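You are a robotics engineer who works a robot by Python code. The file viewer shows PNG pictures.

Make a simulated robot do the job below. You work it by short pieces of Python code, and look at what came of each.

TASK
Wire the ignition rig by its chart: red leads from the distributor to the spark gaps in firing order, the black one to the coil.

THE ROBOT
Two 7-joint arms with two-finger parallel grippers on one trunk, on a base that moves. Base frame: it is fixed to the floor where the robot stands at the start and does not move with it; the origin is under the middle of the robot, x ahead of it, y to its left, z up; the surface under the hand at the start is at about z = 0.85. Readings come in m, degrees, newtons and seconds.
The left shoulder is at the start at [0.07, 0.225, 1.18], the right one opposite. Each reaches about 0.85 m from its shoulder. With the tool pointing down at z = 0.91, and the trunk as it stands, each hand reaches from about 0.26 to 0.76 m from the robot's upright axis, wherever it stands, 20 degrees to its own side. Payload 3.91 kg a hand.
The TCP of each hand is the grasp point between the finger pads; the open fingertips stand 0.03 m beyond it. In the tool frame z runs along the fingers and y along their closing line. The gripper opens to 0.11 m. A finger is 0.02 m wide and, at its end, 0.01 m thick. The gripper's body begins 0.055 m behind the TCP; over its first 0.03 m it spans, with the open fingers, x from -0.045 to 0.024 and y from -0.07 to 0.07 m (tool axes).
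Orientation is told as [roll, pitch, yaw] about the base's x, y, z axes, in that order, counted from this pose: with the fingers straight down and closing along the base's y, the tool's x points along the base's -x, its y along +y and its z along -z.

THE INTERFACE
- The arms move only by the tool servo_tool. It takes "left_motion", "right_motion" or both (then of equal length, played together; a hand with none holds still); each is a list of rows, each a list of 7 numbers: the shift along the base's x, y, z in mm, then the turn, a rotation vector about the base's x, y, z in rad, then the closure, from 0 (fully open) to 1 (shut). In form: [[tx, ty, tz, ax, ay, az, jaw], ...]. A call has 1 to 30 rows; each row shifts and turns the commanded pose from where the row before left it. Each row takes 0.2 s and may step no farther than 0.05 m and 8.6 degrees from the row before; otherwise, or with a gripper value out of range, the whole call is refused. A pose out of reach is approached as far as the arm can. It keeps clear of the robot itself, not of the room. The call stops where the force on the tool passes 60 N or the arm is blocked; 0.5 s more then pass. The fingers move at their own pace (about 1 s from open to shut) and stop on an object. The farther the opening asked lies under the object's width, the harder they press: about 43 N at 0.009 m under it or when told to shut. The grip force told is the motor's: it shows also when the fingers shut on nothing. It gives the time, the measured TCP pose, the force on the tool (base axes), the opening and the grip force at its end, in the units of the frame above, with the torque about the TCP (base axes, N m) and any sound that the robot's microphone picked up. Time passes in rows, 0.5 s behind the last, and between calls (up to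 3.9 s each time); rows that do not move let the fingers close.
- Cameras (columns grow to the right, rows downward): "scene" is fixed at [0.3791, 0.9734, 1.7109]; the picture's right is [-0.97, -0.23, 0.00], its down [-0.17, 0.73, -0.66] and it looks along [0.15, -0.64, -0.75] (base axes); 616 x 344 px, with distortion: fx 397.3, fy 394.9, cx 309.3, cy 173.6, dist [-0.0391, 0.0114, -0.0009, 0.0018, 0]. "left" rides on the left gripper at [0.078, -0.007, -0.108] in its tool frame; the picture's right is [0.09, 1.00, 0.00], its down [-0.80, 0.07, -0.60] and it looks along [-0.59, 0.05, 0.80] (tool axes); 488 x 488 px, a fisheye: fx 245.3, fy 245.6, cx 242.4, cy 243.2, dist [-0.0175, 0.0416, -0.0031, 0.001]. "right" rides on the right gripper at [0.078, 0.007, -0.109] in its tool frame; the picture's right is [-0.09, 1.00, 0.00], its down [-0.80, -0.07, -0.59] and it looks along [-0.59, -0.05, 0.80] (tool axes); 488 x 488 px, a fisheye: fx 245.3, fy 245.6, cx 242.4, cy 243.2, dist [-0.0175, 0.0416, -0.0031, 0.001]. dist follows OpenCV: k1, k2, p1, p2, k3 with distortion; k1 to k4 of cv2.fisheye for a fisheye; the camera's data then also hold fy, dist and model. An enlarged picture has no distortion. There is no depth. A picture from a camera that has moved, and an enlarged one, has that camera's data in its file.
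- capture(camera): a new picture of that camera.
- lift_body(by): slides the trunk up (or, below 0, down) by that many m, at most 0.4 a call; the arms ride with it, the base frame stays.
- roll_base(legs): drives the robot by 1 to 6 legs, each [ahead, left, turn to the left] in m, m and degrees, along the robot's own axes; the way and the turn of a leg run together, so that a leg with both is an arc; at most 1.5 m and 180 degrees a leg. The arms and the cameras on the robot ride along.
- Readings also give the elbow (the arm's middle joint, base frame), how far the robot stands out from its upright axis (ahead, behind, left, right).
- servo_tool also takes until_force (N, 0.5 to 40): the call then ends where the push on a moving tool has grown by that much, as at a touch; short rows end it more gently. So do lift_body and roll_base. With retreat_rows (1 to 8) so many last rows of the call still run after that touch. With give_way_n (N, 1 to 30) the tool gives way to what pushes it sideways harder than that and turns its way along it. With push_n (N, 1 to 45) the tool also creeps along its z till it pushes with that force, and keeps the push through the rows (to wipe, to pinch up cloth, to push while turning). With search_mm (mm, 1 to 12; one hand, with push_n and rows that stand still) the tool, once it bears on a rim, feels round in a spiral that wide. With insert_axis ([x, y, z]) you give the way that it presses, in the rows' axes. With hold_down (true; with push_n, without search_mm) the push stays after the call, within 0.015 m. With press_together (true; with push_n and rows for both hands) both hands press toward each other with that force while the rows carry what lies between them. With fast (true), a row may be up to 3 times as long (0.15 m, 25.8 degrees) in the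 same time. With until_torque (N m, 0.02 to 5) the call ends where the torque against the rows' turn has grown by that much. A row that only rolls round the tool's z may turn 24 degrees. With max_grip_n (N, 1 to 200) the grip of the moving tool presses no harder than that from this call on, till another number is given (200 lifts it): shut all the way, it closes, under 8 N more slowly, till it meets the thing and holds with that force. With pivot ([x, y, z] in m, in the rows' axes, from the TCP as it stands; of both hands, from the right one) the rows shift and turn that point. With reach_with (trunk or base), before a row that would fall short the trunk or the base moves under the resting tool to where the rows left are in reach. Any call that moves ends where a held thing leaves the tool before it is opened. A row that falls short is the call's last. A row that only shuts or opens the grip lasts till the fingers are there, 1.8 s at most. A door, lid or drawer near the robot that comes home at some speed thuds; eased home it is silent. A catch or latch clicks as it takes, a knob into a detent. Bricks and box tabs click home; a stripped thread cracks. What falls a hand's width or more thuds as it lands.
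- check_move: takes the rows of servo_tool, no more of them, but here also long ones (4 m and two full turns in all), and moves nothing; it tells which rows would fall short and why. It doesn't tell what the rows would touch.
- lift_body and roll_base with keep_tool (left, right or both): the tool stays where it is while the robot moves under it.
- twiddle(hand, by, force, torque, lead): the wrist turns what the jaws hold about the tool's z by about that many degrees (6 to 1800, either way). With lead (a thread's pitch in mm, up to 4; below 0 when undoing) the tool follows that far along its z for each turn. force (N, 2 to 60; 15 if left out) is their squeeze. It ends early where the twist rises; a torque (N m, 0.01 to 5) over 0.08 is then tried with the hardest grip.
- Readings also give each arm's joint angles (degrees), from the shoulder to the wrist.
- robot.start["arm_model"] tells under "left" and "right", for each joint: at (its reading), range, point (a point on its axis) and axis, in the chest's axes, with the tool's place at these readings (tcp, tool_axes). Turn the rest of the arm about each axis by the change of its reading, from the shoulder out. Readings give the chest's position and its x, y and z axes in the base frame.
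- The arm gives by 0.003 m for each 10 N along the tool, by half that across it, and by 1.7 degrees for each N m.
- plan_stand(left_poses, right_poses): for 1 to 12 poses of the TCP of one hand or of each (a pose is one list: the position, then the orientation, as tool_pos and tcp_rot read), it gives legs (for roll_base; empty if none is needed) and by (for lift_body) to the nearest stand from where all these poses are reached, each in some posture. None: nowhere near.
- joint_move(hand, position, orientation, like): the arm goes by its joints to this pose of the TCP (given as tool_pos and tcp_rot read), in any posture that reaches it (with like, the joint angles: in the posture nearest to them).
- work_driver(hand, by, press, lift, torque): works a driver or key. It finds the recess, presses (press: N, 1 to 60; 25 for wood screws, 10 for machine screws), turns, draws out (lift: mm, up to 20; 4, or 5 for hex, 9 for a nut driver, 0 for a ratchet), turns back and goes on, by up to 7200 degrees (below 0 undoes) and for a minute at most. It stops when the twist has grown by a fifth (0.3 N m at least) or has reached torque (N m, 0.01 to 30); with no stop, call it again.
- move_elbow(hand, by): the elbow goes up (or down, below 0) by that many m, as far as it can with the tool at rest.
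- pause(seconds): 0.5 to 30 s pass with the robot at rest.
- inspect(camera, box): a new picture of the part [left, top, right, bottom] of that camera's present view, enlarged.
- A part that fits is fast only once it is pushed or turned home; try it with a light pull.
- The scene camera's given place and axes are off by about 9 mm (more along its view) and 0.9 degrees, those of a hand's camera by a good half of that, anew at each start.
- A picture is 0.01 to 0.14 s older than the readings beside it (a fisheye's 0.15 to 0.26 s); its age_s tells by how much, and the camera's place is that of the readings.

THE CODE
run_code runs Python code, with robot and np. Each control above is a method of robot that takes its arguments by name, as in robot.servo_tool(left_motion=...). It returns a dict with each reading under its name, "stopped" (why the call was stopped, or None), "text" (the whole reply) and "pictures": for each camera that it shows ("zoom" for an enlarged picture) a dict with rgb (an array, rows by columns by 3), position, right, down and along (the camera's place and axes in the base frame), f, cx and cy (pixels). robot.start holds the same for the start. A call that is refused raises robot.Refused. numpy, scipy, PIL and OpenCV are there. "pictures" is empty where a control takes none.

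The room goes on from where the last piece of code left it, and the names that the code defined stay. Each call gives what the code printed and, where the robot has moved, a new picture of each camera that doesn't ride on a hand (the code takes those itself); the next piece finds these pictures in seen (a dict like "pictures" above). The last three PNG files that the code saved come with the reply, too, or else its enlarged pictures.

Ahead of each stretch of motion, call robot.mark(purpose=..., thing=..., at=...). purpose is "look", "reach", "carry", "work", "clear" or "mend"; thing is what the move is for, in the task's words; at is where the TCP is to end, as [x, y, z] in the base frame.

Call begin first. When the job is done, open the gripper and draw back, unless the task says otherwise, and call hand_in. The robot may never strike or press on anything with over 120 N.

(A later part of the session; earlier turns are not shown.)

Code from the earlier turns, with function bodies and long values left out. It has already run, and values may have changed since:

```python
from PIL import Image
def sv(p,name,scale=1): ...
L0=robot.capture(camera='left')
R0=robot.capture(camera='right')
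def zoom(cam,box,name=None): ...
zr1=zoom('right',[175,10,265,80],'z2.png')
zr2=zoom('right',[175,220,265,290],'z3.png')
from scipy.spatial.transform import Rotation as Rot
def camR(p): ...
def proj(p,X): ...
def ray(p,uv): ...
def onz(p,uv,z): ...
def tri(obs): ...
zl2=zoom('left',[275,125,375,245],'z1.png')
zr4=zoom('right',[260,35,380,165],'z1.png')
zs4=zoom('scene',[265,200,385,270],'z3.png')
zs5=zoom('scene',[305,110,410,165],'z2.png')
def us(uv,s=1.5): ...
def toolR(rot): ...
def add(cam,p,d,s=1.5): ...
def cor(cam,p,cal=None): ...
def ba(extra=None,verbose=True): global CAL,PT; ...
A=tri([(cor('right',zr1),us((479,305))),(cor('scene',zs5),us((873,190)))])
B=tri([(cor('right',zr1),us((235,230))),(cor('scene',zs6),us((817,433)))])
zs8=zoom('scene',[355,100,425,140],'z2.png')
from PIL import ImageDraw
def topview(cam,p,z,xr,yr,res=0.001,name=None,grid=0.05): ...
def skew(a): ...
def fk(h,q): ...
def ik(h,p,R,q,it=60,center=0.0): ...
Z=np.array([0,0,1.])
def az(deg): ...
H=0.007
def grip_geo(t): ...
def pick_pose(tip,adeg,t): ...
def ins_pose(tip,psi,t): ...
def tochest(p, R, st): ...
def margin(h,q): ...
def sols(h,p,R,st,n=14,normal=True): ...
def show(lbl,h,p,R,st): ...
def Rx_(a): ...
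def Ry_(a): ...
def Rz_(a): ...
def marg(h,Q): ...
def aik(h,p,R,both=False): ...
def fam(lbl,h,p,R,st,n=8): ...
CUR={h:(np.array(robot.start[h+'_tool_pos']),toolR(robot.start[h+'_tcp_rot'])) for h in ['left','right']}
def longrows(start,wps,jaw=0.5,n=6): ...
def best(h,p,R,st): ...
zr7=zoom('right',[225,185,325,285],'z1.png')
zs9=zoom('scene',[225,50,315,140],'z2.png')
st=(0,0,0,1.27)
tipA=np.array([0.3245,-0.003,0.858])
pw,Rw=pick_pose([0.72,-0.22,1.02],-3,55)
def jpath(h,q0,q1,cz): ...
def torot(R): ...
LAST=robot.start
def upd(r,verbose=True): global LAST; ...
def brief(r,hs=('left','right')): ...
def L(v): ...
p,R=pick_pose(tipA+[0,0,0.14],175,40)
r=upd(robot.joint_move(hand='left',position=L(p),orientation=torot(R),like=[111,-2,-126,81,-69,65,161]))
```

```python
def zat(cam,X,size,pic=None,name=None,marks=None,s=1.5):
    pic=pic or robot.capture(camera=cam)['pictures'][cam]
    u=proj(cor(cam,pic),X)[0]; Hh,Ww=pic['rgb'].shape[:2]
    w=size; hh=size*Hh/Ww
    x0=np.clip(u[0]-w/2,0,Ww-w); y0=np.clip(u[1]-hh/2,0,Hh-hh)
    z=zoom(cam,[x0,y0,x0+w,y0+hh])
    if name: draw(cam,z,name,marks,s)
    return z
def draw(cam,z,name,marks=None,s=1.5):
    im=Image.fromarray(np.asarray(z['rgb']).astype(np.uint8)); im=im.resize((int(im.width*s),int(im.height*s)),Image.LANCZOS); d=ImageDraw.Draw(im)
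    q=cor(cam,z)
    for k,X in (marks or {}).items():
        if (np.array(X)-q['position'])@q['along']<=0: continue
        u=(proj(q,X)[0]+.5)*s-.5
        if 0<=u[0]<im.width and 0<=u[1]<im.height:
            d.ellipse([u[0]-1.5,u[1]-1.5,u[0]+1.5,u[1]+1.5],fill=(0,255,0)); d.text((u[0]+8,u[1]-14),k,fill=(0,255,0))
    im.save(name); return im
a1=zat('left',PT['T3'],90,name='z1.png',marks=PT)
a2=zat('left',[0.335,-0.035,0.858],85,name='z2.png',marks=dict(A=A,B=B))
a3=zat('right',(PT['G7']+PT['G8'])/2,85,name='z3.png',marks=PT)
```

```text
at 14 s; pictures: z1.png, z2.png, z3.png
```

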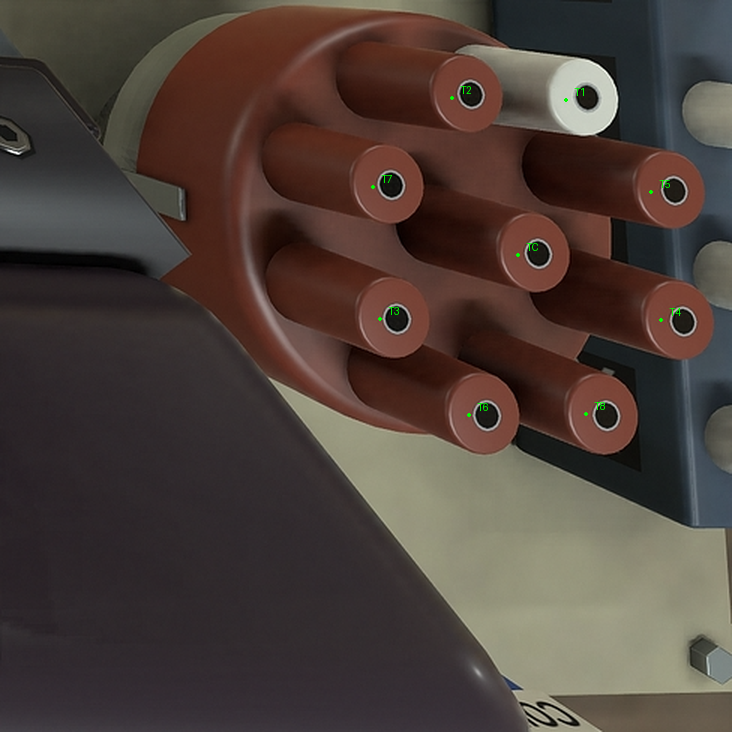

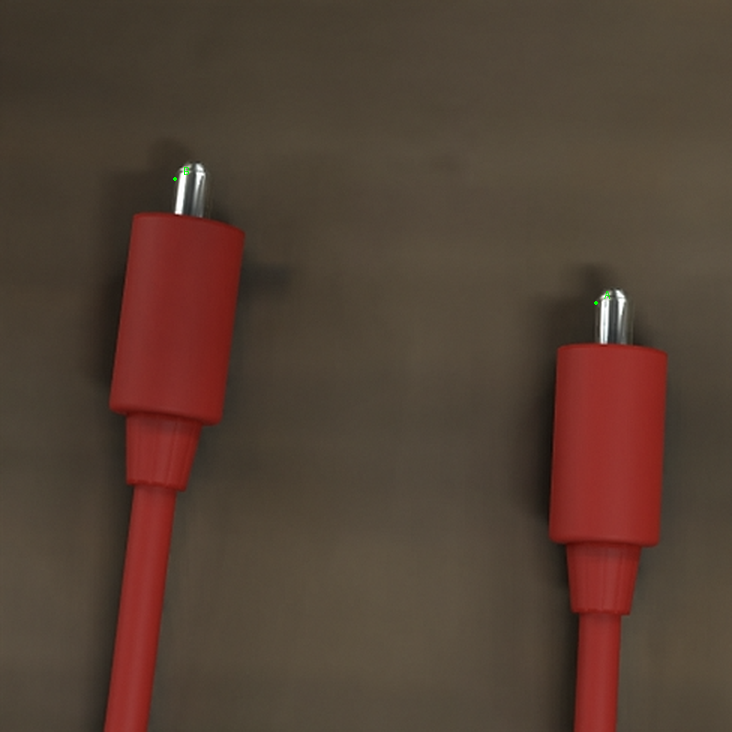

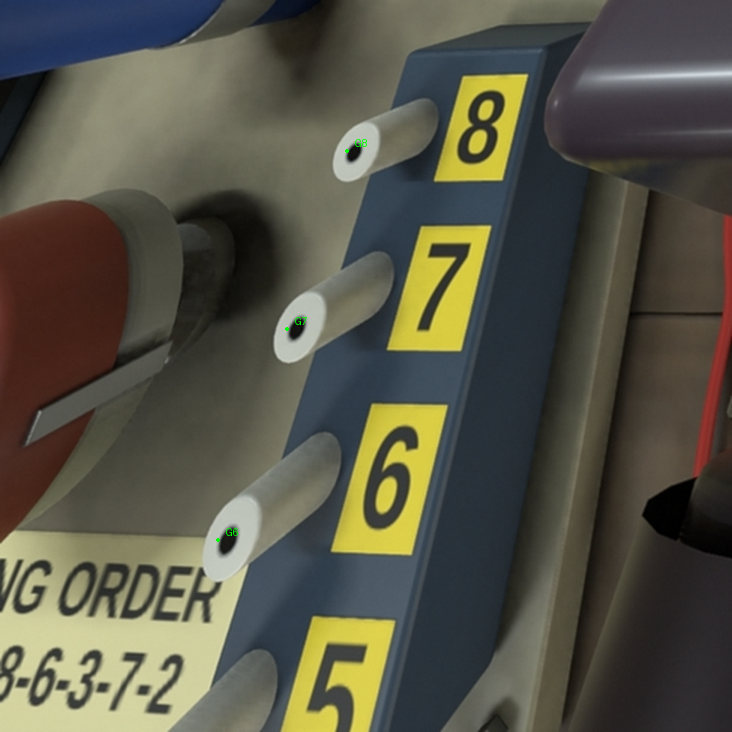

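```python
add('left',a1,dict(T2=(470,94),T1=(586,96),T7=(391,185),T5=(674,190),TC=(538,253),T3=(397,318),T4=(683,321),T6=(486,415),T8=(606,415)))
add('right',a3,dict(G8=(354,152),G7=(297,328),G6=(228,541)))
add('left',a2,dict(pB=(193,163),pA=(613,290)))
add('right',zr1,dict(pA=(479,304),pB=(235,229)))
add('scene',zs8,dict(pA=(645,387),pB=(741,241)))
s=ba()
b1=zat('right',[0.80,-0.15,0.858],85,name='z1.png')
b2=zat('right',[0.80,-0.33,0.858],110,name='z2.png')
b3=zat('scene',[0.80,-0.25,0.858],102,name='z3.png')
```

```text
cost 49.72582936446021 n 176 max 3.900750661345427
scene [-1.2 -4.6  3.5] [-0.18 -0.98 -0.25]
left [-1.8  0.1  5.7] [ 0.02 -0.18 -0.02]
right [-2.7  1.7 -8.3] [ 0.42 -0.37  0.43]
CO [0.6137 0.2719 0.9953]
G1 [0.3897 0.4469 0.9318]
G2 [0.4451 0.444  0.9322]
G3 [0.5009 0.4411 0.9323]
G4 [0.557  0.4383 0.9321]
G5 [0.3714 0.1232 0.9321]
G6 [0.4273 0.1201 0.9321]
G7 [0.483  0.1171 0.932 ]
G8 [0.5388 0.1138 0.9322]
T1 [0.4236 0.3    0.9671]
T2 [0.4218 0.2658 0.9672]
T3 [0.4788 0.2384 0.9673]
T4 [0.4835 0.321  0.9673]
T5 [0.4494 0.3229 0.9672]
T6 [0.5046 0.2614 0.967 ]
T7 [0.4447 0.2402 0.9673]
T8 [0.5064 0.2955 0.9672]
TC [0.4641 0.2806 0.9673]
pA [ 0.3252 -0.004   0.8606]
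pB [ 0.3063 -0.0641  0.8604]
at 14 s; pictures: z1.png, z2.png, z3.png
```

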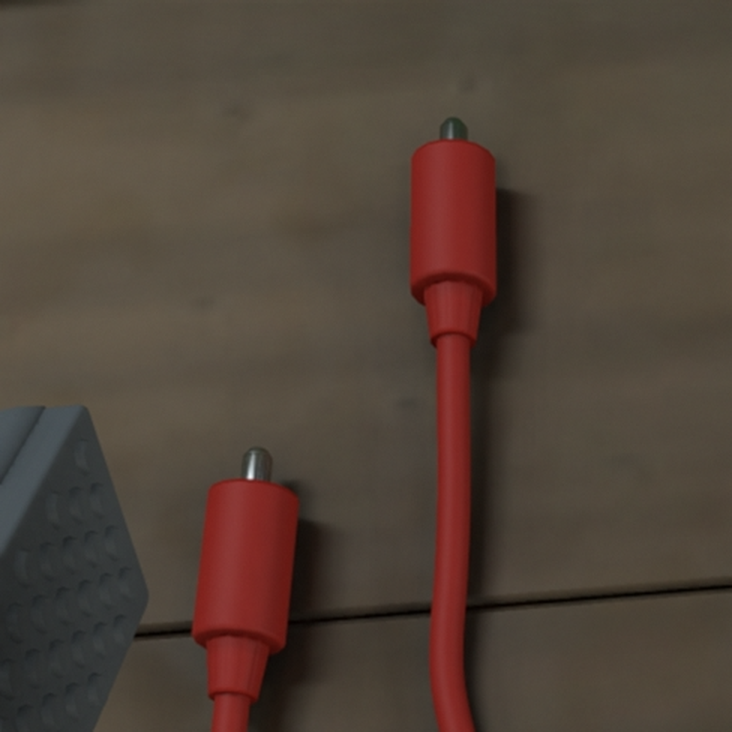

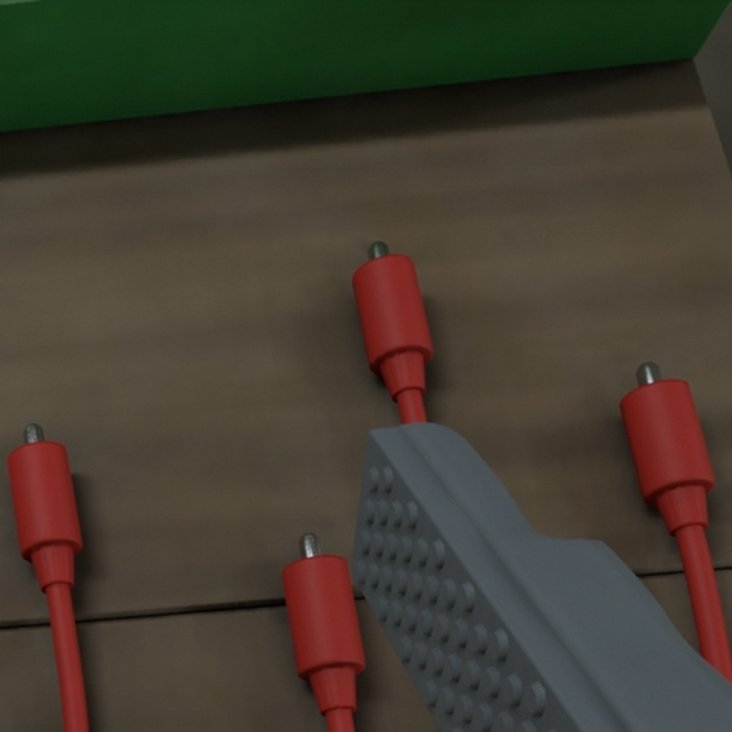

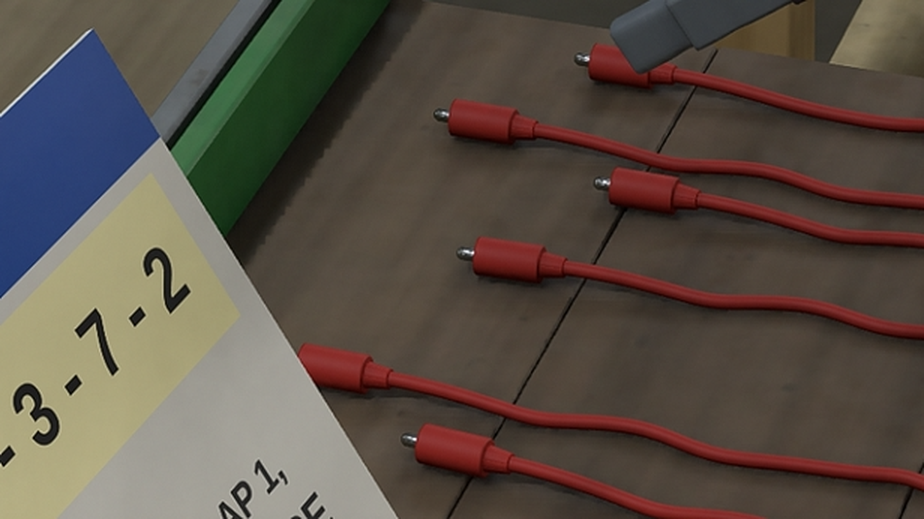

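```python
add('right',b1,dict(fB=(257,461),fC=(454,131)))
add('right',b2,dict(fD=(33,433),fE=(310,543),fF=(379,251),fG=(649,374)))
add('scene',b3,dict(fB=(408,440),fD=(464,253),fE=(601,183),fF=(441,115),fG=(582,59)))
add('right',zr2,dict(fC=(170,519),fB=(255,358)))
ZP=[None,0.003]
def extra(cal,P):
    z=np.array([P[n][2] for n in P if n[0] in 'pf']); r=list((z-z.mean())/0.0003)
    r.append((z.mean()-(ZP[0] or 0.858))/ZP[1])
    return r
s=ba(extra)
from scipy.interpolate import PchipInterpolator, CubicSpline
from scipy.spatial.transform import Slerp
def plan(start,wps,step=0.035,rstep=7.0,blend=0.35,minrows=2):
    """dense path through waypoints with rounded corners; returns function of u in [0,1] and the rows needed"""
    P=[start[0]]+[w[0] for w in wps]; Rs=[start[1]]+[w[1] for w in wps]
    c=[max(np.linalg.norm(P[i+1]-P[i])/step,np.degrees(Rot.from_matrix(Rs[i+1]@Rs[i].T).magnitude())/rstep,0.3) for i in range(len(wps))]
    s=np.r_[0,np.cumsum(c)]; N=400; g=np.linspace(0,s[-1],N)
    pp=np.array([np.interp(g,s,np.array(P)[:,k]) for k in range(3)]).T
    qq=Slerp(s,Rot.from_matrix(Rs))(np.clip(g,0,s[-1])).as_quat()
    for i in range(1,N):
        if qq[i]@qq[i-1]<0: qq[i]*=-1
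    if len(wps)>1:
        w=int(min(1.0,blend*min(c)*2)/s[-1]*N)
        if w>=1:
            def sm(a):
                e=np.r_[2*a[0]-a[w:0:-1],a,2*a[-1]-a[-2:-w-2:-1]]; k=np.ones(2*w+1)/(2*w+1)
                return np.array([np.convolve(e[:,j],k,'valid') for j in range(a.shape[1])]).T
            pp=sm(pp); qq=sm(qq)
    def f(u):
        x=np.clip(u,0,1)*(N-1); i=min(int(x),N-2); a=x-i
        return pp[i]*(1-a)+pp[i+1]*a, Rot.from_quat(qq[i]*(1-a)+qq[i+1]*a).as_matrix()
    return f,max(minrows,s[-1])
def ease(n):
    v=np.minimum(1,np.minimum(np.arange(n)+1,np.arange(n)[::-1]+0.8)/2.2); return np.r_[0,np.cumsum(v)/v.sum()]
JAW={'left':0.,'right':0.}
def jw(gap): return float(np.clip(1-gap/0.11,0,1))
def mkrows(moves,jaws=None,step=0.035,rstep=7.0,jawat=0.0):
    F={h:plan(CUR[h],w,step,rstep) for h,w in moves.items()}
    n=int(np.ceil(max(v[1] for v in F.values())+1.4)); u=ease(n); out={}; poses={}
    for h,(f,_) in F.items():
        ps=[f(x) for x in u]; rows=[]
        for i in range(n):
            j=(jaws or {}).get(h,JAW[h]) if u[i+1]>=jawat else JAW[h]
            rows.append([float(a) for a in np.r_[(ps[i+1][0]-ps[i][0])*1000,Rot.from_matrix(ps[i+1][1]@ps[i][1].T).as_rotvec(),j]])
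        out[h+'_motion']=rows; poses[h]=ps
    return out,poses
def chk(rows):
    n=len(next(iter(rows.values())))
    if n>30:
        k=int(np.ceil(n/30)); rr={}
        for key,v in rows.items():
            o=[]
            for i in range(0,n,k):
                c=np.array(v[i:i+k]); Rm=Rot.identity()
                for a in c: Rm=Rot.from_rotvec(a[3:6])*Rm
                o.append([float(a) for a in np.r_[c[:,:3].sum(0),Rm.as_rotvec(),c[-1,6]]])
            rr[key]=o
        rows=rr
    return robot.check_move(**rows)['text']
def go(moves,jaws=None,step=0.035,rstep=7.0,jawat=0.0,force=False,dry=False,**kw):
    rows,poses=mkrows(moves,jaws,step,rstep,jawat); t=chk(rows)
    n=len(next(iter(rows.values())))
    if dry or ('fall short' in t and not force):
        print('CHECK',n,'rows:',t)
        if dry: return rows
        raise RuntimeError('would fall short')
    for i in range(0,n,30):
        r=robot.servo_tool(**{k:v[i:i+30] for k,v in rows.items()},**kw)
        if r.get('stopped'): break
    for h in moves: JAW[h]=rows[h+'_motion'][-1][6]
    upd(r,False); brief(r,list(moves))
    for h in moves: print('  err',h[0],np.round((CUR[h][0]-moves[h][-1][0])*1000,1),np.round(np.degrees(Rot.from_matrix(CUR[h][1]@moves[h][-1][1].T).as_rotvec()),1))
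    return r
c=cor('left',a2); t_=onz(c,us((613,290)),PT['pA'][2]); e_=onz(c,us((600,612)),PT['pA'][2]); print(t_,e_,np.linalg.norm(t_-e_),np.degrees(np.arctan2(*(t_-e_)[1::-1])))
tipA=PT['pA'].copy()
p,R=pick_pose(tipA+[0,0,0.02],175,40)
go({'left':[(p,R)]},{'left':jw(0.036)},dry=True);
```

```text
cost 50.75567513045918 n 211 max 3.968805317242232
scene [-0.8 -2.8  2.8] [-0.1  -1.03 -0.16]
left [-1.5  0.3  6. ] [ 0.02 -0.18  0.01]
right [-2.7  1.7 -7.9] [ 0.41 -0.37  0.47]
CO [0.6142 0.2722 0.995 ]
G1 [0.3902 0.4475 0.9315]
G2 [0.4457 0.4445 0.9319]
G3 [0.5014 0.4416 0.932 ]
G4 [0.5576 0.4388 0.9318]
G5 [0.3717 0.1235 0.9317]
G6 [0.4276 0.1204 0.9317]
G7 [0.4833 0.1174 0.9316]
G8 [0.5392 0.114  0.9319]
T1 [0.424  0.3004 0.9667]
T2 [0.4222 0.2662 0.9668]
T3 [0.4792 0.2387 0.9669]
T4 [0.4839 0.3213 0.9669]
T5 [0.4498 0.3233 0.9668]
T6 [0.505  0.2617 0.9667]
T7 [0.4451 0.2405 0.9669]
T8 [0.5069 0.2958 0.9668]
TC [0.4645 0.2809 0.9669]
fB [ 0.787  -0.1263  0.8601]
fC [ 0.8502 -0.1664  0.8601]
fD [ 0.8023 -0.2549  0.8601]
fE [ 0.7602 -0.3186  0.8601]
fF [ 0.8427 -0.3552  0.8601]
fG [ 0.7941 -0.4127  0.8601]
pA [ 0.3254 -0.0037  0.8601]
pB [ 0.3065 -0.0637  0.8601]
[ 0.32545095 -0.00364473  0.86013951] [ 0.37194212 -0.00643305  0.86013951] 0.04657471556745609 176.56778793693562
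CHECK 5 rows: every row is in reach
at 14 s; pictures: scene
```

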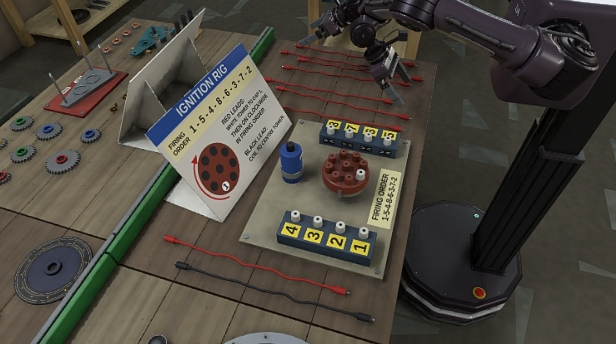

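```python
def grip_geo(t):
    t=np.radians(t); a=np.array([np.cos(t),0,np.sin(t)]); up=np.array([np.sin(t),0,-np.cos(t)])
    Q=np.array([-0.01,0,0.03])+H*up; C=Q+a*H*(1/np.tan(t)-np.tan(t))/2
    return a, C+0.027*a
p,R=pick_pose(tipA+[0,0,0.012],175.5,40)
r=go({'left':[(p,R)]},{'left':jw(0.036)},step=0.022)
a4=zat('left',tipA+[0.02,0,0],130,name='z1.png',marks=dict(tip=tipA))
a5=zat('scene',tipA+[0.03,0,0.02],102,name='z2.png',marks=dict(tip=tipA,tcp=CUR['left'][0],c=CUR['left'][0]+CUR['left'][1]@[-0.01,0.018,0.03],c2=CUR['left'][0]+CUR['left'][1]@[0.01,0.018,0.03]))
```

```text
l [0.3658, -0.0065, 0.8952] [-0.4, 39.8, -4.8] F [0.1, 0.1, -0.1] gap 0.0358 0.0 q [93, -6, -129, 71, -67, 53, 158]
  * left joints allow a turn about the tool's z of [350.0, -20.0]
  t 16.1 base [-0.0016, -0.0003, 0.2] chest [0.006, -0.0017, 1.2718]
  err l [0.7 0.3 0.7] [-0.3 -0.2 -0. ]
at 16 s; pictures: scene, z1.png, z2.png
```

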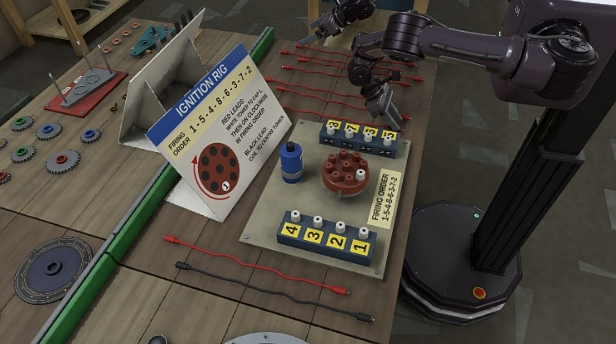

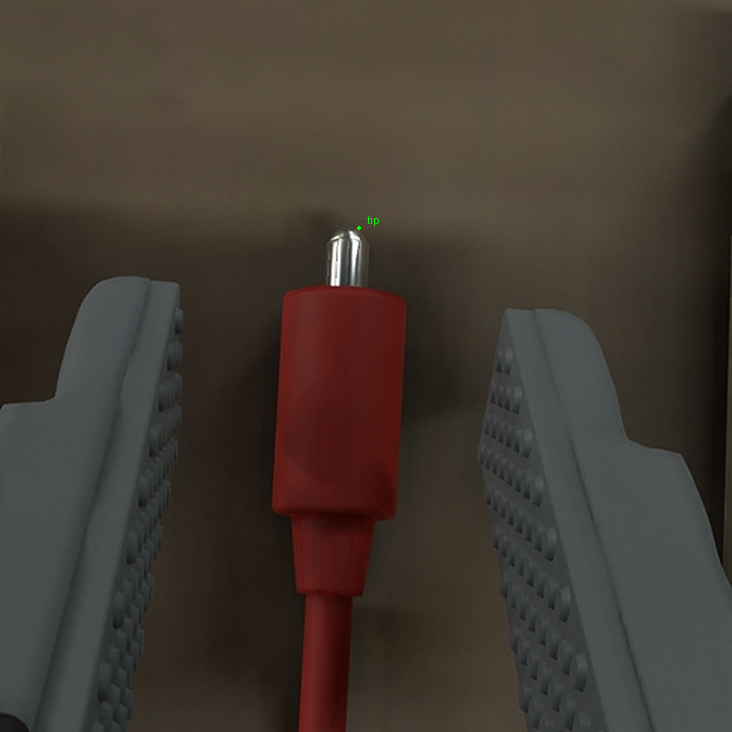

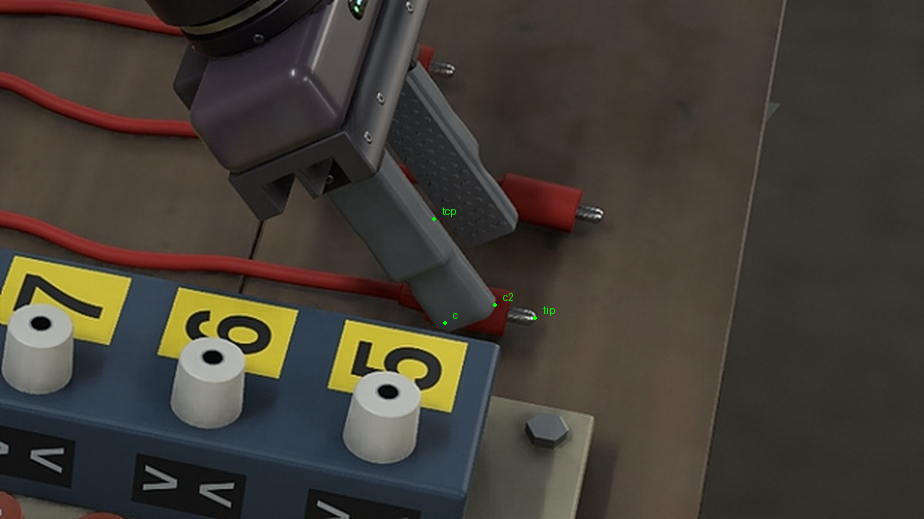

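```python
add('left',a4,dict(pA=(348,229)))
TOBS=[] # known world points (from the tool's pose)
def addknown(cam,z,h,d,sig=0.0004):
    for pt,uv in d: TOBS.append((cam,z,CUR[h][0]+CUR[h][1]@np.array(pt),us(uv),sig))
g=0.0179+0.0005
addknown('left',a4,'left',[((0.01,-g,0.03),(178,282)),((0.01,g,0.03),(507,310)),((-0.01,g,0.03),(479,457))],0.0007)
addknown('scene',a5,'left',[((0.01,-g,0.03),(517,229))],0.001)
def extra(cal,P):
    z=np.array([P[n][2] for n in P if n[0] in 'pf']); r=list((z-z.mean())/0.0003)
    r.append((z.mean()-(ZP[0] or 0.858))/ZP[1])
    for c,p,X,uv,sig in TOBS:
        q=cor(c,p,cal); dist=np.linalg.norm(X-q['position'])
        r+=list((proj(q,X)[0]-uv)/p['f']*dist/sig)
    return r
s=ba(extra); print(np.round(s.fun[-8:],1))
```

```text
cost 79.15340218168609 n 221 max 4.424441348045582
scene [-0.8 -3.  -0.1] [-0.19 -1.1  -0.01]
left [0.8 0.5 6.5] [ 0.01 -0.33  0.1 ]
right [-1.9  1.2 -7.5] [ 0.39 -0.38  0.57]
CO [0.615  0.2733 0.9942]
G1 [0.3909 0.4494 0.9305]
G2 [0.4465 0.4463 0.931 ]
G3 [0.5024 0.4433 0.9311]
G4 [0.5587 0.4404 0.9309]
G5 [0.3718 0.1248 0.9307]
G6 [0.4277 0.1216 0.9309]
G7 [0.4836 0.1184 0.9307]
G8 [0.5397 0.115  0.9309]
T1 [0.4246 0.302  0.9657]
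T2 [0.4227 0.2678 0.9658]
T3 [0.4797 0.2401 0.9661]
T4 [0.4846 0.3229 0.9658]
T5 [0.4505 0.3249 0.9657]
T6 [0.5056 0.2631 0.9657]
T7 [0.4456 0.242  0.9661]
T8 [0.5075 0.2973 0.9658]
TC [0.4651 0.2824 0.9659]
fB [ 0.7886 -0.1264  0.8576]
fC [ 0.8522 -0.1669  0.8575]
fD [ 0.8038 -0.2559  0.8576]
fE [ 0.7613 -0.32    0.8576]
fF [ 0.8442 -0.3569  0.8576]
fG [ 0.7953 -0.4148  0.8576]
pA [ 0.3251 -0.0027  0.8576]
pB [ 0.3061 -0.0625  0.8576]
[ 1.4 -0.   0.1 -0.5  0.3 -0.6 -0.8  0.7]
at 16 s; pictures: none, as the robot has not moved
```

```python
tipA=PT['pA'].copy()
p,R=pick_pose(tipA,175.5,40)
d=p-CUR['left'][0]; rv=Rot.from_matrix(R@CUR['left'][1].T).as_rotvec()
j=JAW['left']
rows=[[d[0]*500,d[1]*500,(d[2]+0.003)*500]+list(rv/2)+[j]]*2+[[0,0,-0.8,0,0,0,j]]*12
rows=[[float(a) for a in x] for x in rows]
r=upd(robot.servo_tool(left_motion=rows,until_force=2.5))
print(p, 'corner z',(CUR['left'][0]+CUR['left'][1]@[-0.01,0,0.03])[2])
a6=zat('left',tipA+[0.02,0,0],130,name='z1.png',marks=dict(tip=tipA))
a7=zat('scene',tipA+[0.03,0,0.02],102,name='z2.png',marks=dict(tip=tipA))
```

```text
STOPPED: stopped in row 10 (left hand): the force on the tool changed by as much as was asked; the commanded pose now lies on the row's line, as far along as the tool got
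l [0.3634, -0.0068, 0.8806] [0.3, 39.9, -4.4] F [-0.1, 1.1, 0.1] gap 0.0358 0.0 q [91, -7, -130, 69, -67, 52, 157]
r [0.6747, -0.2199, 1.0378] [-0.5, 55.0, 176.4] F [0.7, -0.5, 0.0] gap 0.1101 0.2 q [66, 50, -72, 97, -36, -47, -74]
  * left joints allow a turn about the tool's z of [350.0, -20.0]
  * stopped in row 10 (left hand) the force on the tool changed by as much as was asked; the commanded pose now lies on the row's line, as far along as the tool got
  t 18.7 base [-0.0016, -0.0003, 0.2] chest [0.0055, -0.0024, 1.2701]
[ 0.36485695 -0.00579136  0.87995948] corner z 0.8511708646131521
at 19 s; pictures: scene, z1.png, z2.png
```

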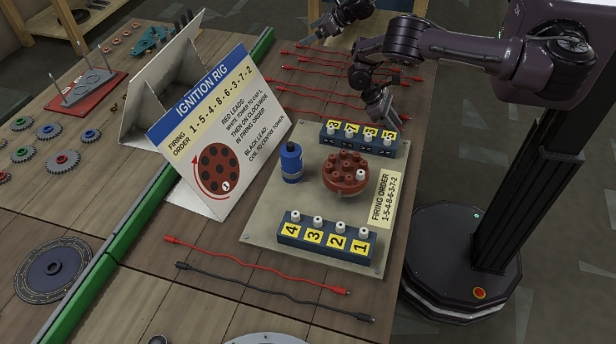

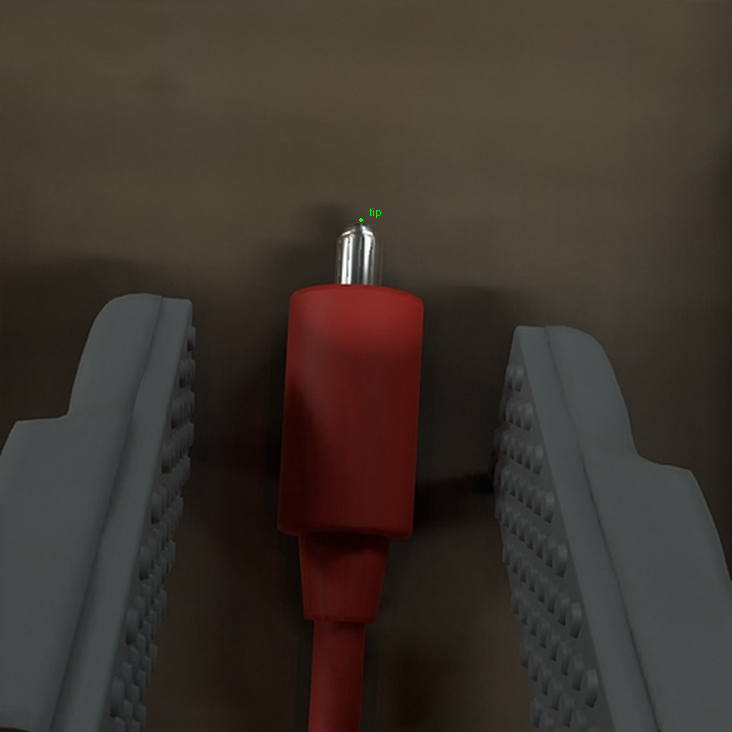

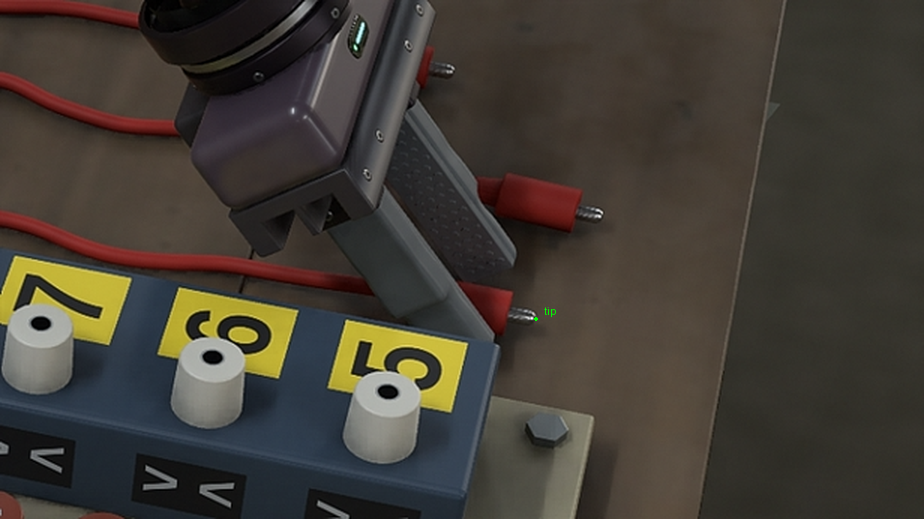

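```python
r=upd(robot.servo_tool(left_motion=[[1.5,0.9,0.4,0,0,0,JAW['left']],[0,0,0,0,0,0,1.0]])); JAW['left']=1.0
a8=zat('left',tipA+[0.02,0,0],100,name='z1.png',marks=dict(tip=tipA))
```

```text
l [0.364, -0.0053, 0.8801] [0.4, 40.1, -3.9] F [-0.4, 0.5, -0.1] gap 0.0142 43.2 q [91, -6, -130, 69, -67, 52, 157]
r [0.6748, -0.22, 1.0381] [-0.6, 55.0, 176.4] F [-0.7, 0.4, -0.3] gap 0.1101 0.0 q [66, 50, -72, 97, -36, -47, -74]
  * left joints allow a turn about the tool's z of [350.0, -20.0]
  t 19.8 base [-0.0016, -0.0003, 0.2] chest [0.0055, -0.0025, 1.2701]
at 20 s; pictures: scene, z1.png
```

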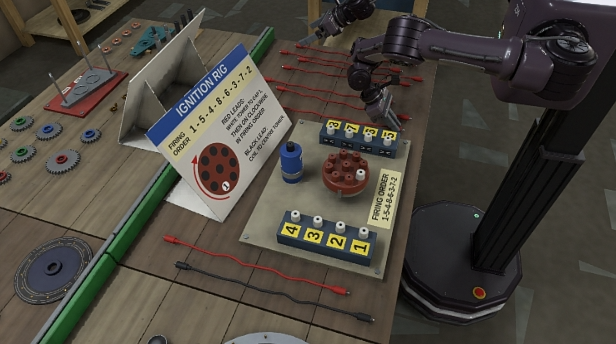

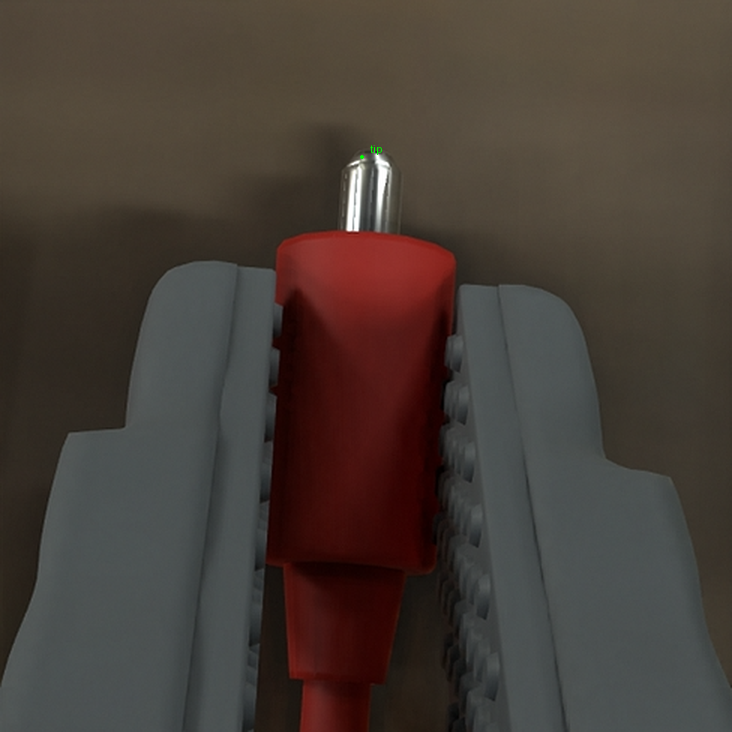

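```python
c=cor('left',a8); t_=onz(c,us((373,150)),0.8585); e_=onz(c,us((338,683)),0.8585)
P_,R_=CUR['left']; print(t_,e_,R_.T@(t_-P_),R_.T@(e_-P_),grip_geo(40))
HELD={'left':dict(tip=R_.T@(t_-P_),a=grip_geo(40)[0])}
def hpose(h,tip,psi,lean=0.):
    a=HELD[h]['a']; y=np.array([0,1.,0]); y=y-a*(a@y); y/=np.linalg.norm(y); f=np.cross(a,y)
    if f[2]<0: f=-f
    d=az(psi); T=np.c_[a,f,np.cross(a,f)]; W=np.c_[-Z,d,np.cross(-Z,d)]
    R=Rot.from_rotvec(np.radians(lean)*np.cross(Z,d)).as_matrix()@W@T.T
    return np.array(tip)-R@HELD[h]['tip'],R
def tipw(h): return CUR[h][0]+CUR[h][1]@HELD[h]['tip']
def stance():
    b=LAST['robot x, y, heading']; return (b[0],b[1],b[2],LAST['chest position'][2])
print(hpose('left',PT['G1'],-30),ins_pose(PT['G1'],-30,40))
p0,R0_=CUR['left']
for psi,lean in [(-45,0),(-45,30),(-20,0),(-20,30),(-70,0),(-70,30)]:
    w=[(p0+[0.01,0,0.05],R0_),hpose('left',[0.47,0.07,0.96],psi,lean)]
    print(psi,lean,np.round(w[1][1][:,2],2)); go({'left':w},dry=True); fam('hold','left',*w[1],stance(),3)
```

```text
[ 0.32482095 -0.00178312  0.8585    ] [ 0.3717568  -0.00506267  0.8585    ] [0.01616939 0.00055175 0.04185896] [-0.01982033  0.00068372  0.01155298] (array([0.76604444, 0.        , 0.64278761]), array([0.01612823, 0.        , 0.04278634]))
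(array([0.37188491, 0.45977854, 0.96981614]), array([[-0.5566704 ,  0.5       ,  0.66341395],
       [ 0.3213938 ,  0.8660254 , -0.38302222],
       [-0.76604444,  0.        , -0.64278761]])) (array([0.37152263, 0.4606248 , 0.97038072]), array([[-5.56670399e-01,  5.00000000e-01,  6.63413948e-01],
       [ 3.21393805e-01,  8.66025404e-01, -3.83022222e-01],
       [-7.66044443e-01, -5.55111512e-17, -6.42787610e-01]]))
-45 0 [ 0.54 -0.54 -0.64]
CHECK 17 rows: every row is in reach
hold left 25
    [  8  36 -16 126 -62 -36  63] m 18 elbow [0.12 0.4  1.03]
    [ 39  62 -57 128 -37 -26  78] m 16 elbow [0.17 0.48 1.16]
    [  80   65 -103  128  -22  -23   87] m 15 elbow [0.2  0.49 1.24]
-45 30 [ 0.24 -0.24 -0.94]
CHECK 14 rows: every row is in reach
hold left 28
    [ 106   36 -112  113  -56   -3  120] m 27 elbow [0.31 0.39 1.33]
    [   9  -12  -13  116    2 -110  -33] m 4 elbow [0.13 0.16 0.98]
    [  15    1  -27  114   37 -113  -51] m 2 elbow [0.16 0.22 0.98]
-20 0 [ 0.72 -0.26 -0.64]
CHECK 16 rows: every row is in reach
hold left 76
    [ 44  54 -67 132 -36 -58  99] m 12 elbow [0.2  0.46 1.14]
    [  83   53 -105  132  -33  -54  120] m 12 elbow [0.26 0.45 1.24]
    [  9  39 -34 132 -31 -64  66] m 11 elbow [0.12 0.41 1.04]
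-20 30 [ 0.32 -0.12 -0.94]
CHECK 12 rows: every row is in reach
hold left 35
    [ 106   31 -111  113  -63  -10  150] m 20 elbow [0.32 0.37 1.34]
    [  10   -3  -22  117    2 -108    0] m 7 elbow [0.14 0.2  0.98]
    [   8  -16   -9  116  -33 -109   18] m 5 elbow [0.12 0.14 0.99]
-70 0 [ 0.26 -0.72 -0.64]
CHECK 19 rows: every row is in reach
hold left 22
    [ 40  58 -49 115 -51   0  59] m 29 elbow [0.18 0.47 1.15]
    [ 80  64 -99 117 -29   7  69] m 27 elbow [0.21 0.49 1.24]
    [ 110   57 -136  118  -11    9   78] m 11 elbow [0.23 0.47 1.32]
-70 30 [ 0.12 -0.32 -0.94]
CHECK 16 rows: every row is in reach
hold left 17
    [ 108   37 -116  109  -51    8   93] m 30 elbow [0.3  0.39 1.34]
    [ 79  40 -79 105 -76  -5  83] m 8 elbow [0.3  0.4  1.23]
    [-66 146  56 110 -45  11  96] m 0 elbow [0.3  0.38 1.37]
at 20 s; pictures: scene
```

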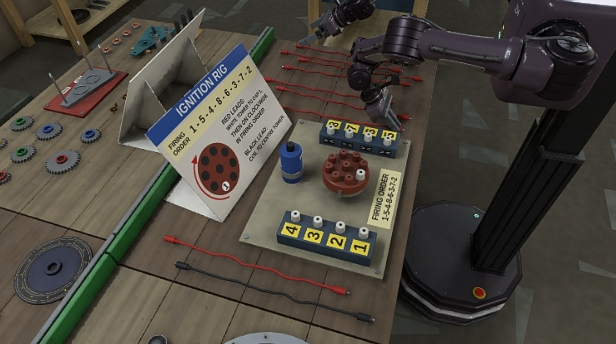

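```python
w=[(p0+[0.012,0,0.06],R0_),hpose('left',[0.46,0.05,0.965],-45,30)]
robot.mark(purpose='carry',thing='red lead for gap 1',at=L(w[-1][0]))
r=go({'left':w})
BOX={'left':[195,180,285,270]}
def inhand(h,name):
    pic=robot.capture(camera=h)['pictures'][h]
    return zat(h,tipw(h)-CUR[h][1]@HELD[h]['a']*0.018,100,pic,name,marks=dict(tip=tipw(h)))
inhand('left','z1.png')
zoom('scene',[250,20,450,160],'z2.png')
sv(robot.capture(camera='right')['pictures']['right'],'r.png',2)
```

```text
l [0.4612, 0.0505, 1.0105] [-0.2, -20.0, -44.9] F [0.1, 0.1, 0.1] gap 0.0142 43.1 q [118, 30, -124, 117, -46, 0, 130]
  * left joints allow a turn about the tool's z of [310.0, -50.0]
  t 23.1 base [-0.0016, -0.0003, 0.2] chest [0.0053, -0.0008, 1.2715]
  err l [1.  1.5 0.6] [-0.1  0.1  0. ]
at 24 s; pictures: scene, z1.png, z2.png, r.png
```

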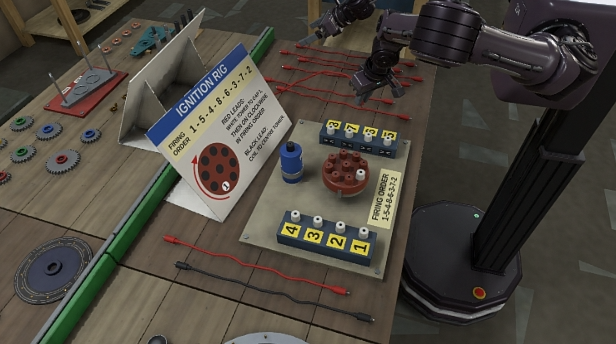

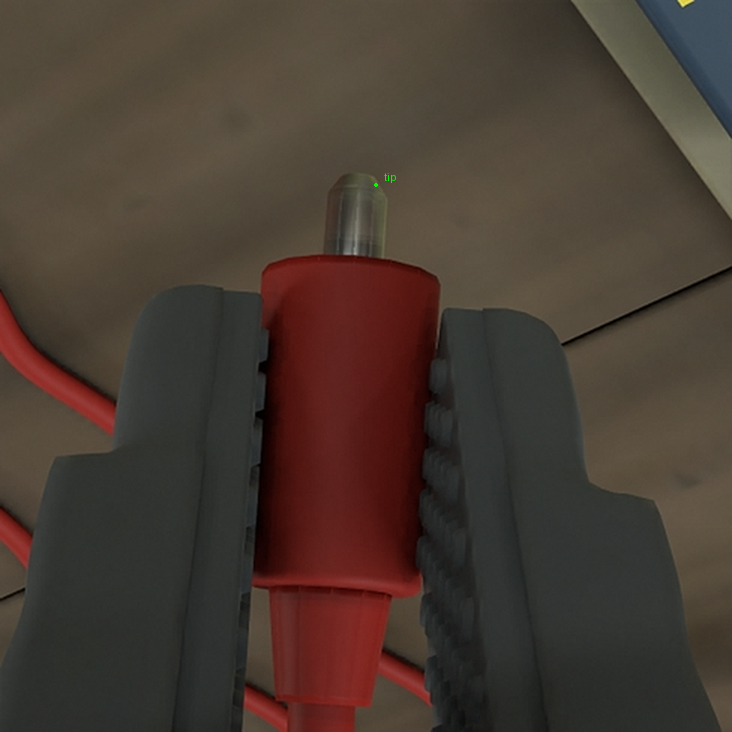

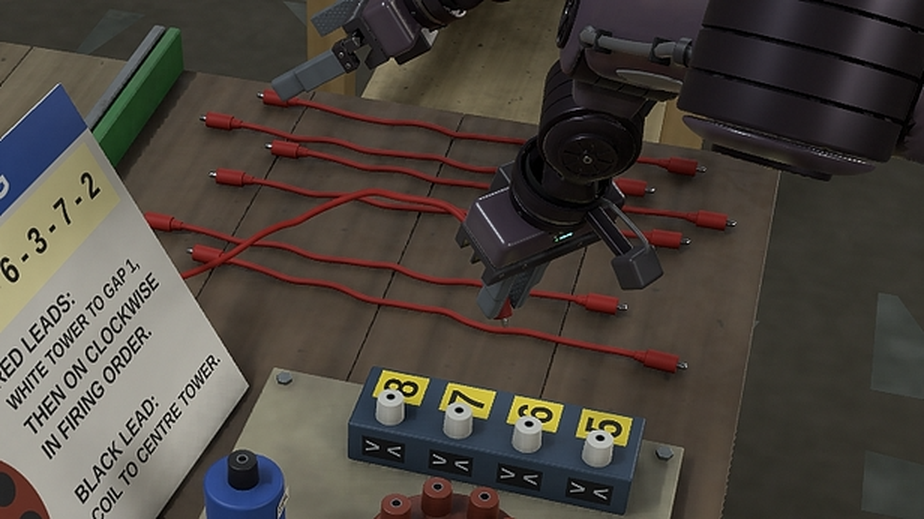

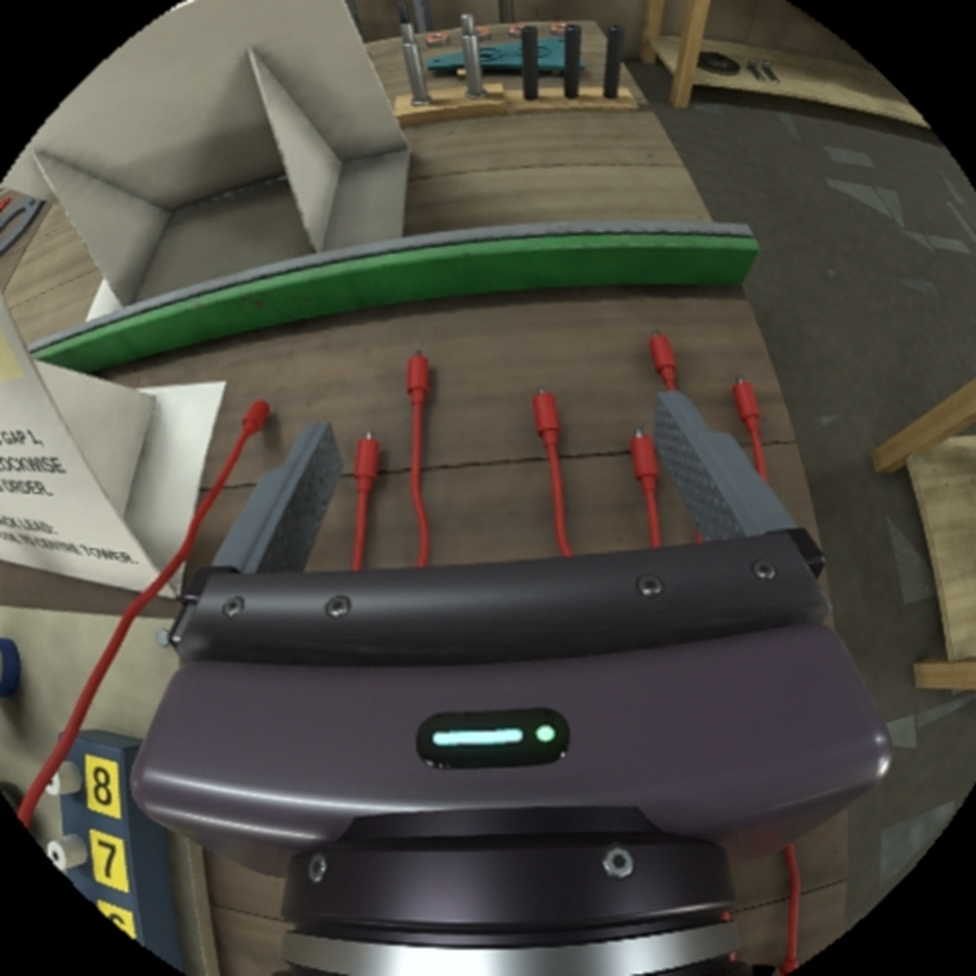

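```python
def mount(h):
    p=(L0 if h=='left' else R0)['pictures'][h]; P=np.array(robot.start[h+'_tool_pos']); R=toolR(robot.start[h+'_tcp_rot'])
    return R.T@(np.array(p['position'])-P), R.T@camR(p).T
MNT={h:mount(h) for h in ['left','right']}
def toolfromcam(h,p):
    R=Rot.from_matrix(camR(p).T@MNT[h][1].T).as_matrix(); return np.array(p['position'])-R@MNT[h][0],R
for h in MNT:
    pic=robot.capture(camera=h)['pictures'][h]; P,R=toolfromcam(h,pic); print(h,np.round((P-CUR[h][0])*1000,2),np.round(np.degrees(Rot.from_matrix(R@CUR[h][1].T).as_rotvec()),2))
P,R=toolfromcam('left',a8); print(P,torot(R))
P,R=toolfromcam('left',a6); print(P,torot(R))
P,R=toolfromcam('left',a4); print(P,torot(R))
c1=zoom('right',[85,180,175,270],'z1.png')
c2=zoom('right',[0,250,170,420],'z2.png')
c3=zoom('scene',[275,50,385,112],'z3.png')
```

```text
left [-0.95 -2.48 -0.39] [ 0.04  0.2  -0.06]
right [-0.01  2.03  0.03] [ 0.09 -0.04  0.07]
[ 0.36469552 -0.00598897  0.87811758] [0.21483404011644808, 40.23470051699446, -3.9595710170591203]
[ 0.36511966 -0.00755022  0.87858776] [0.15111283335160475, 40.08085522878666, -4.5458763113648475]
[ 0.36649906 -0.00850139  0.89448835] [-0.5711629446456018, 39.82475000066096, -4.924863308130329]
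at 24 s; pictures: z1.png, z2.png, z3.png
```

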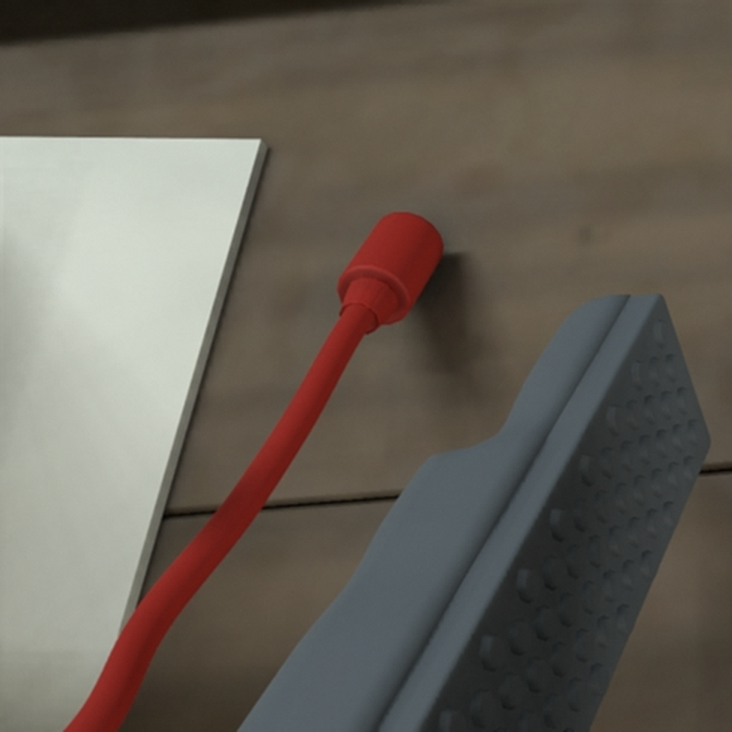

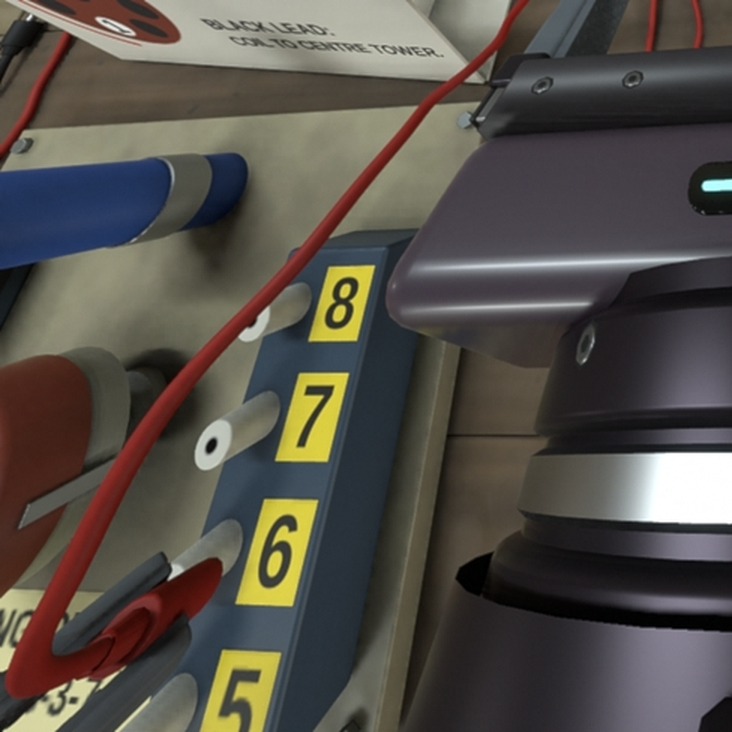

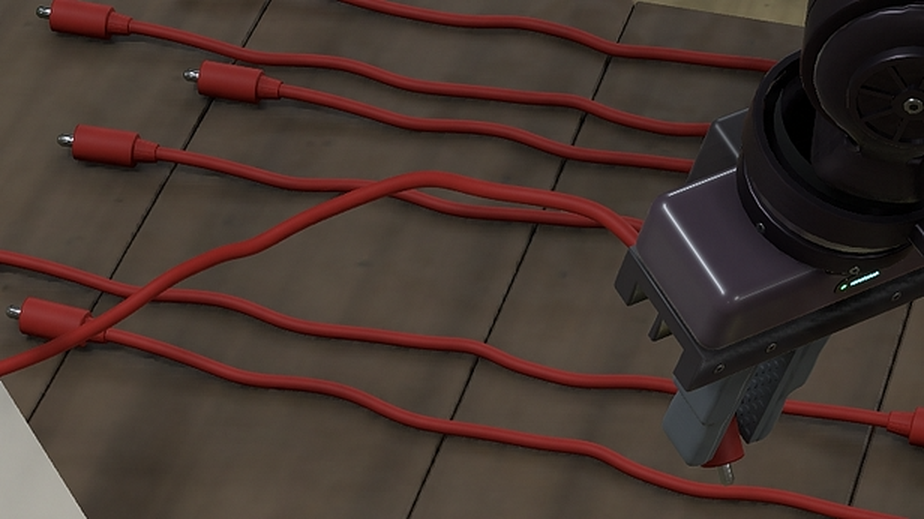

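```python
def dense(pts,n=30):
    pts=np.array(pts,float); return np.concatenate([np.linspace(pts[i],pts[i+1],n,endpoint=False) for i in range(len(pts)-1)])
cr=[(cor('right',c1),us(u)) for u in dense([(358,318),(300,420),(230,530),(140,635),(92,732)])]+[(cor('right',c2),us(u)) for u in dense([(478,62),(432,98),(380,163),(300,260),(230,333),(155,420),(90,530),(45,630),(25,680),(60,668),(100,650)])]
cs=cor('scene',c3)
def raydist(p1,u1,p2,u2):
    d1=ray(p1,u1); d2=ray(p2,u2); n=np.cross(d1,d2); return abs((np.array(p1['position'])-p2['position'])@n)/np.linalg.norm(n)
CAB=[]
for u in [(0,366),(80,338),(150,293),(200,263),(260,243),(330,210),(420,181),(480,190),(540,198),(590,210),(630,237)]:
    ds=[raydist(cs,us(u),p,v) for p,v in cr]; i=int(np.argmin(ds)); X=tri([(cs,us(u)),cr[i]]); CAB.append(X); print(u,np.round(X,3),round(ds[i],4))
print('held relief end',tipw('left')-CUR['left'][1]@HELD['left']['a']*0.047,-CUR['left'][1]@HELD['left']['a'])
c=cor('right',c1)
for z in [0.865,0.87,0.875,0.88]: print(z,onz(c,us((358,318)),z))
print(onz(c,us((411,240)),0.858))
```

```text
(0, 366) [ 0.762 -0.036  0.902] 0.0003
(80, 338) [ 0.727 -0.034  0.922] 0.0002
(150, 293) [ 0.698 -0.038  0.945] 0.0
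(200, 263) [ 0.676 -0.038  0.962] 0.0021
(260, 243) [ 0.651 -0.029  0.982] 0.0004
(330, 210) [ 0.624 -0.029  1.001] 0.0
(420, 181) [ 0.589 -0.024  1.022] 0.0002
(480, 190) [ 0.565 -0.011  1.031] 0.0001
(540, 198) [ 0.542 -0.003  1.036] 0.0001
(590, 210) [0.523 0.002 1.037] 0.0
(630, 237) [0.507 0.01  1.034] 0.0001
held relief end [0.47758552 0.0348931  1.00633664] [ 0.35575467 -0.3513474   0.86602172]
0.865 [ 0.80605241 -0.02378354  0.865     ]
0.87 [ 0.80312573 -0.02701025  0.87      ]
0.875 [ 0.80019906 -0.03023697  0.875     ]
0.88 [ 0.79727238 -0.03346368  0.88      ]
[ 0.82955286 -0.03147415  0.858     ]
at 24 s; pictures: none, as the robot has not moved
```

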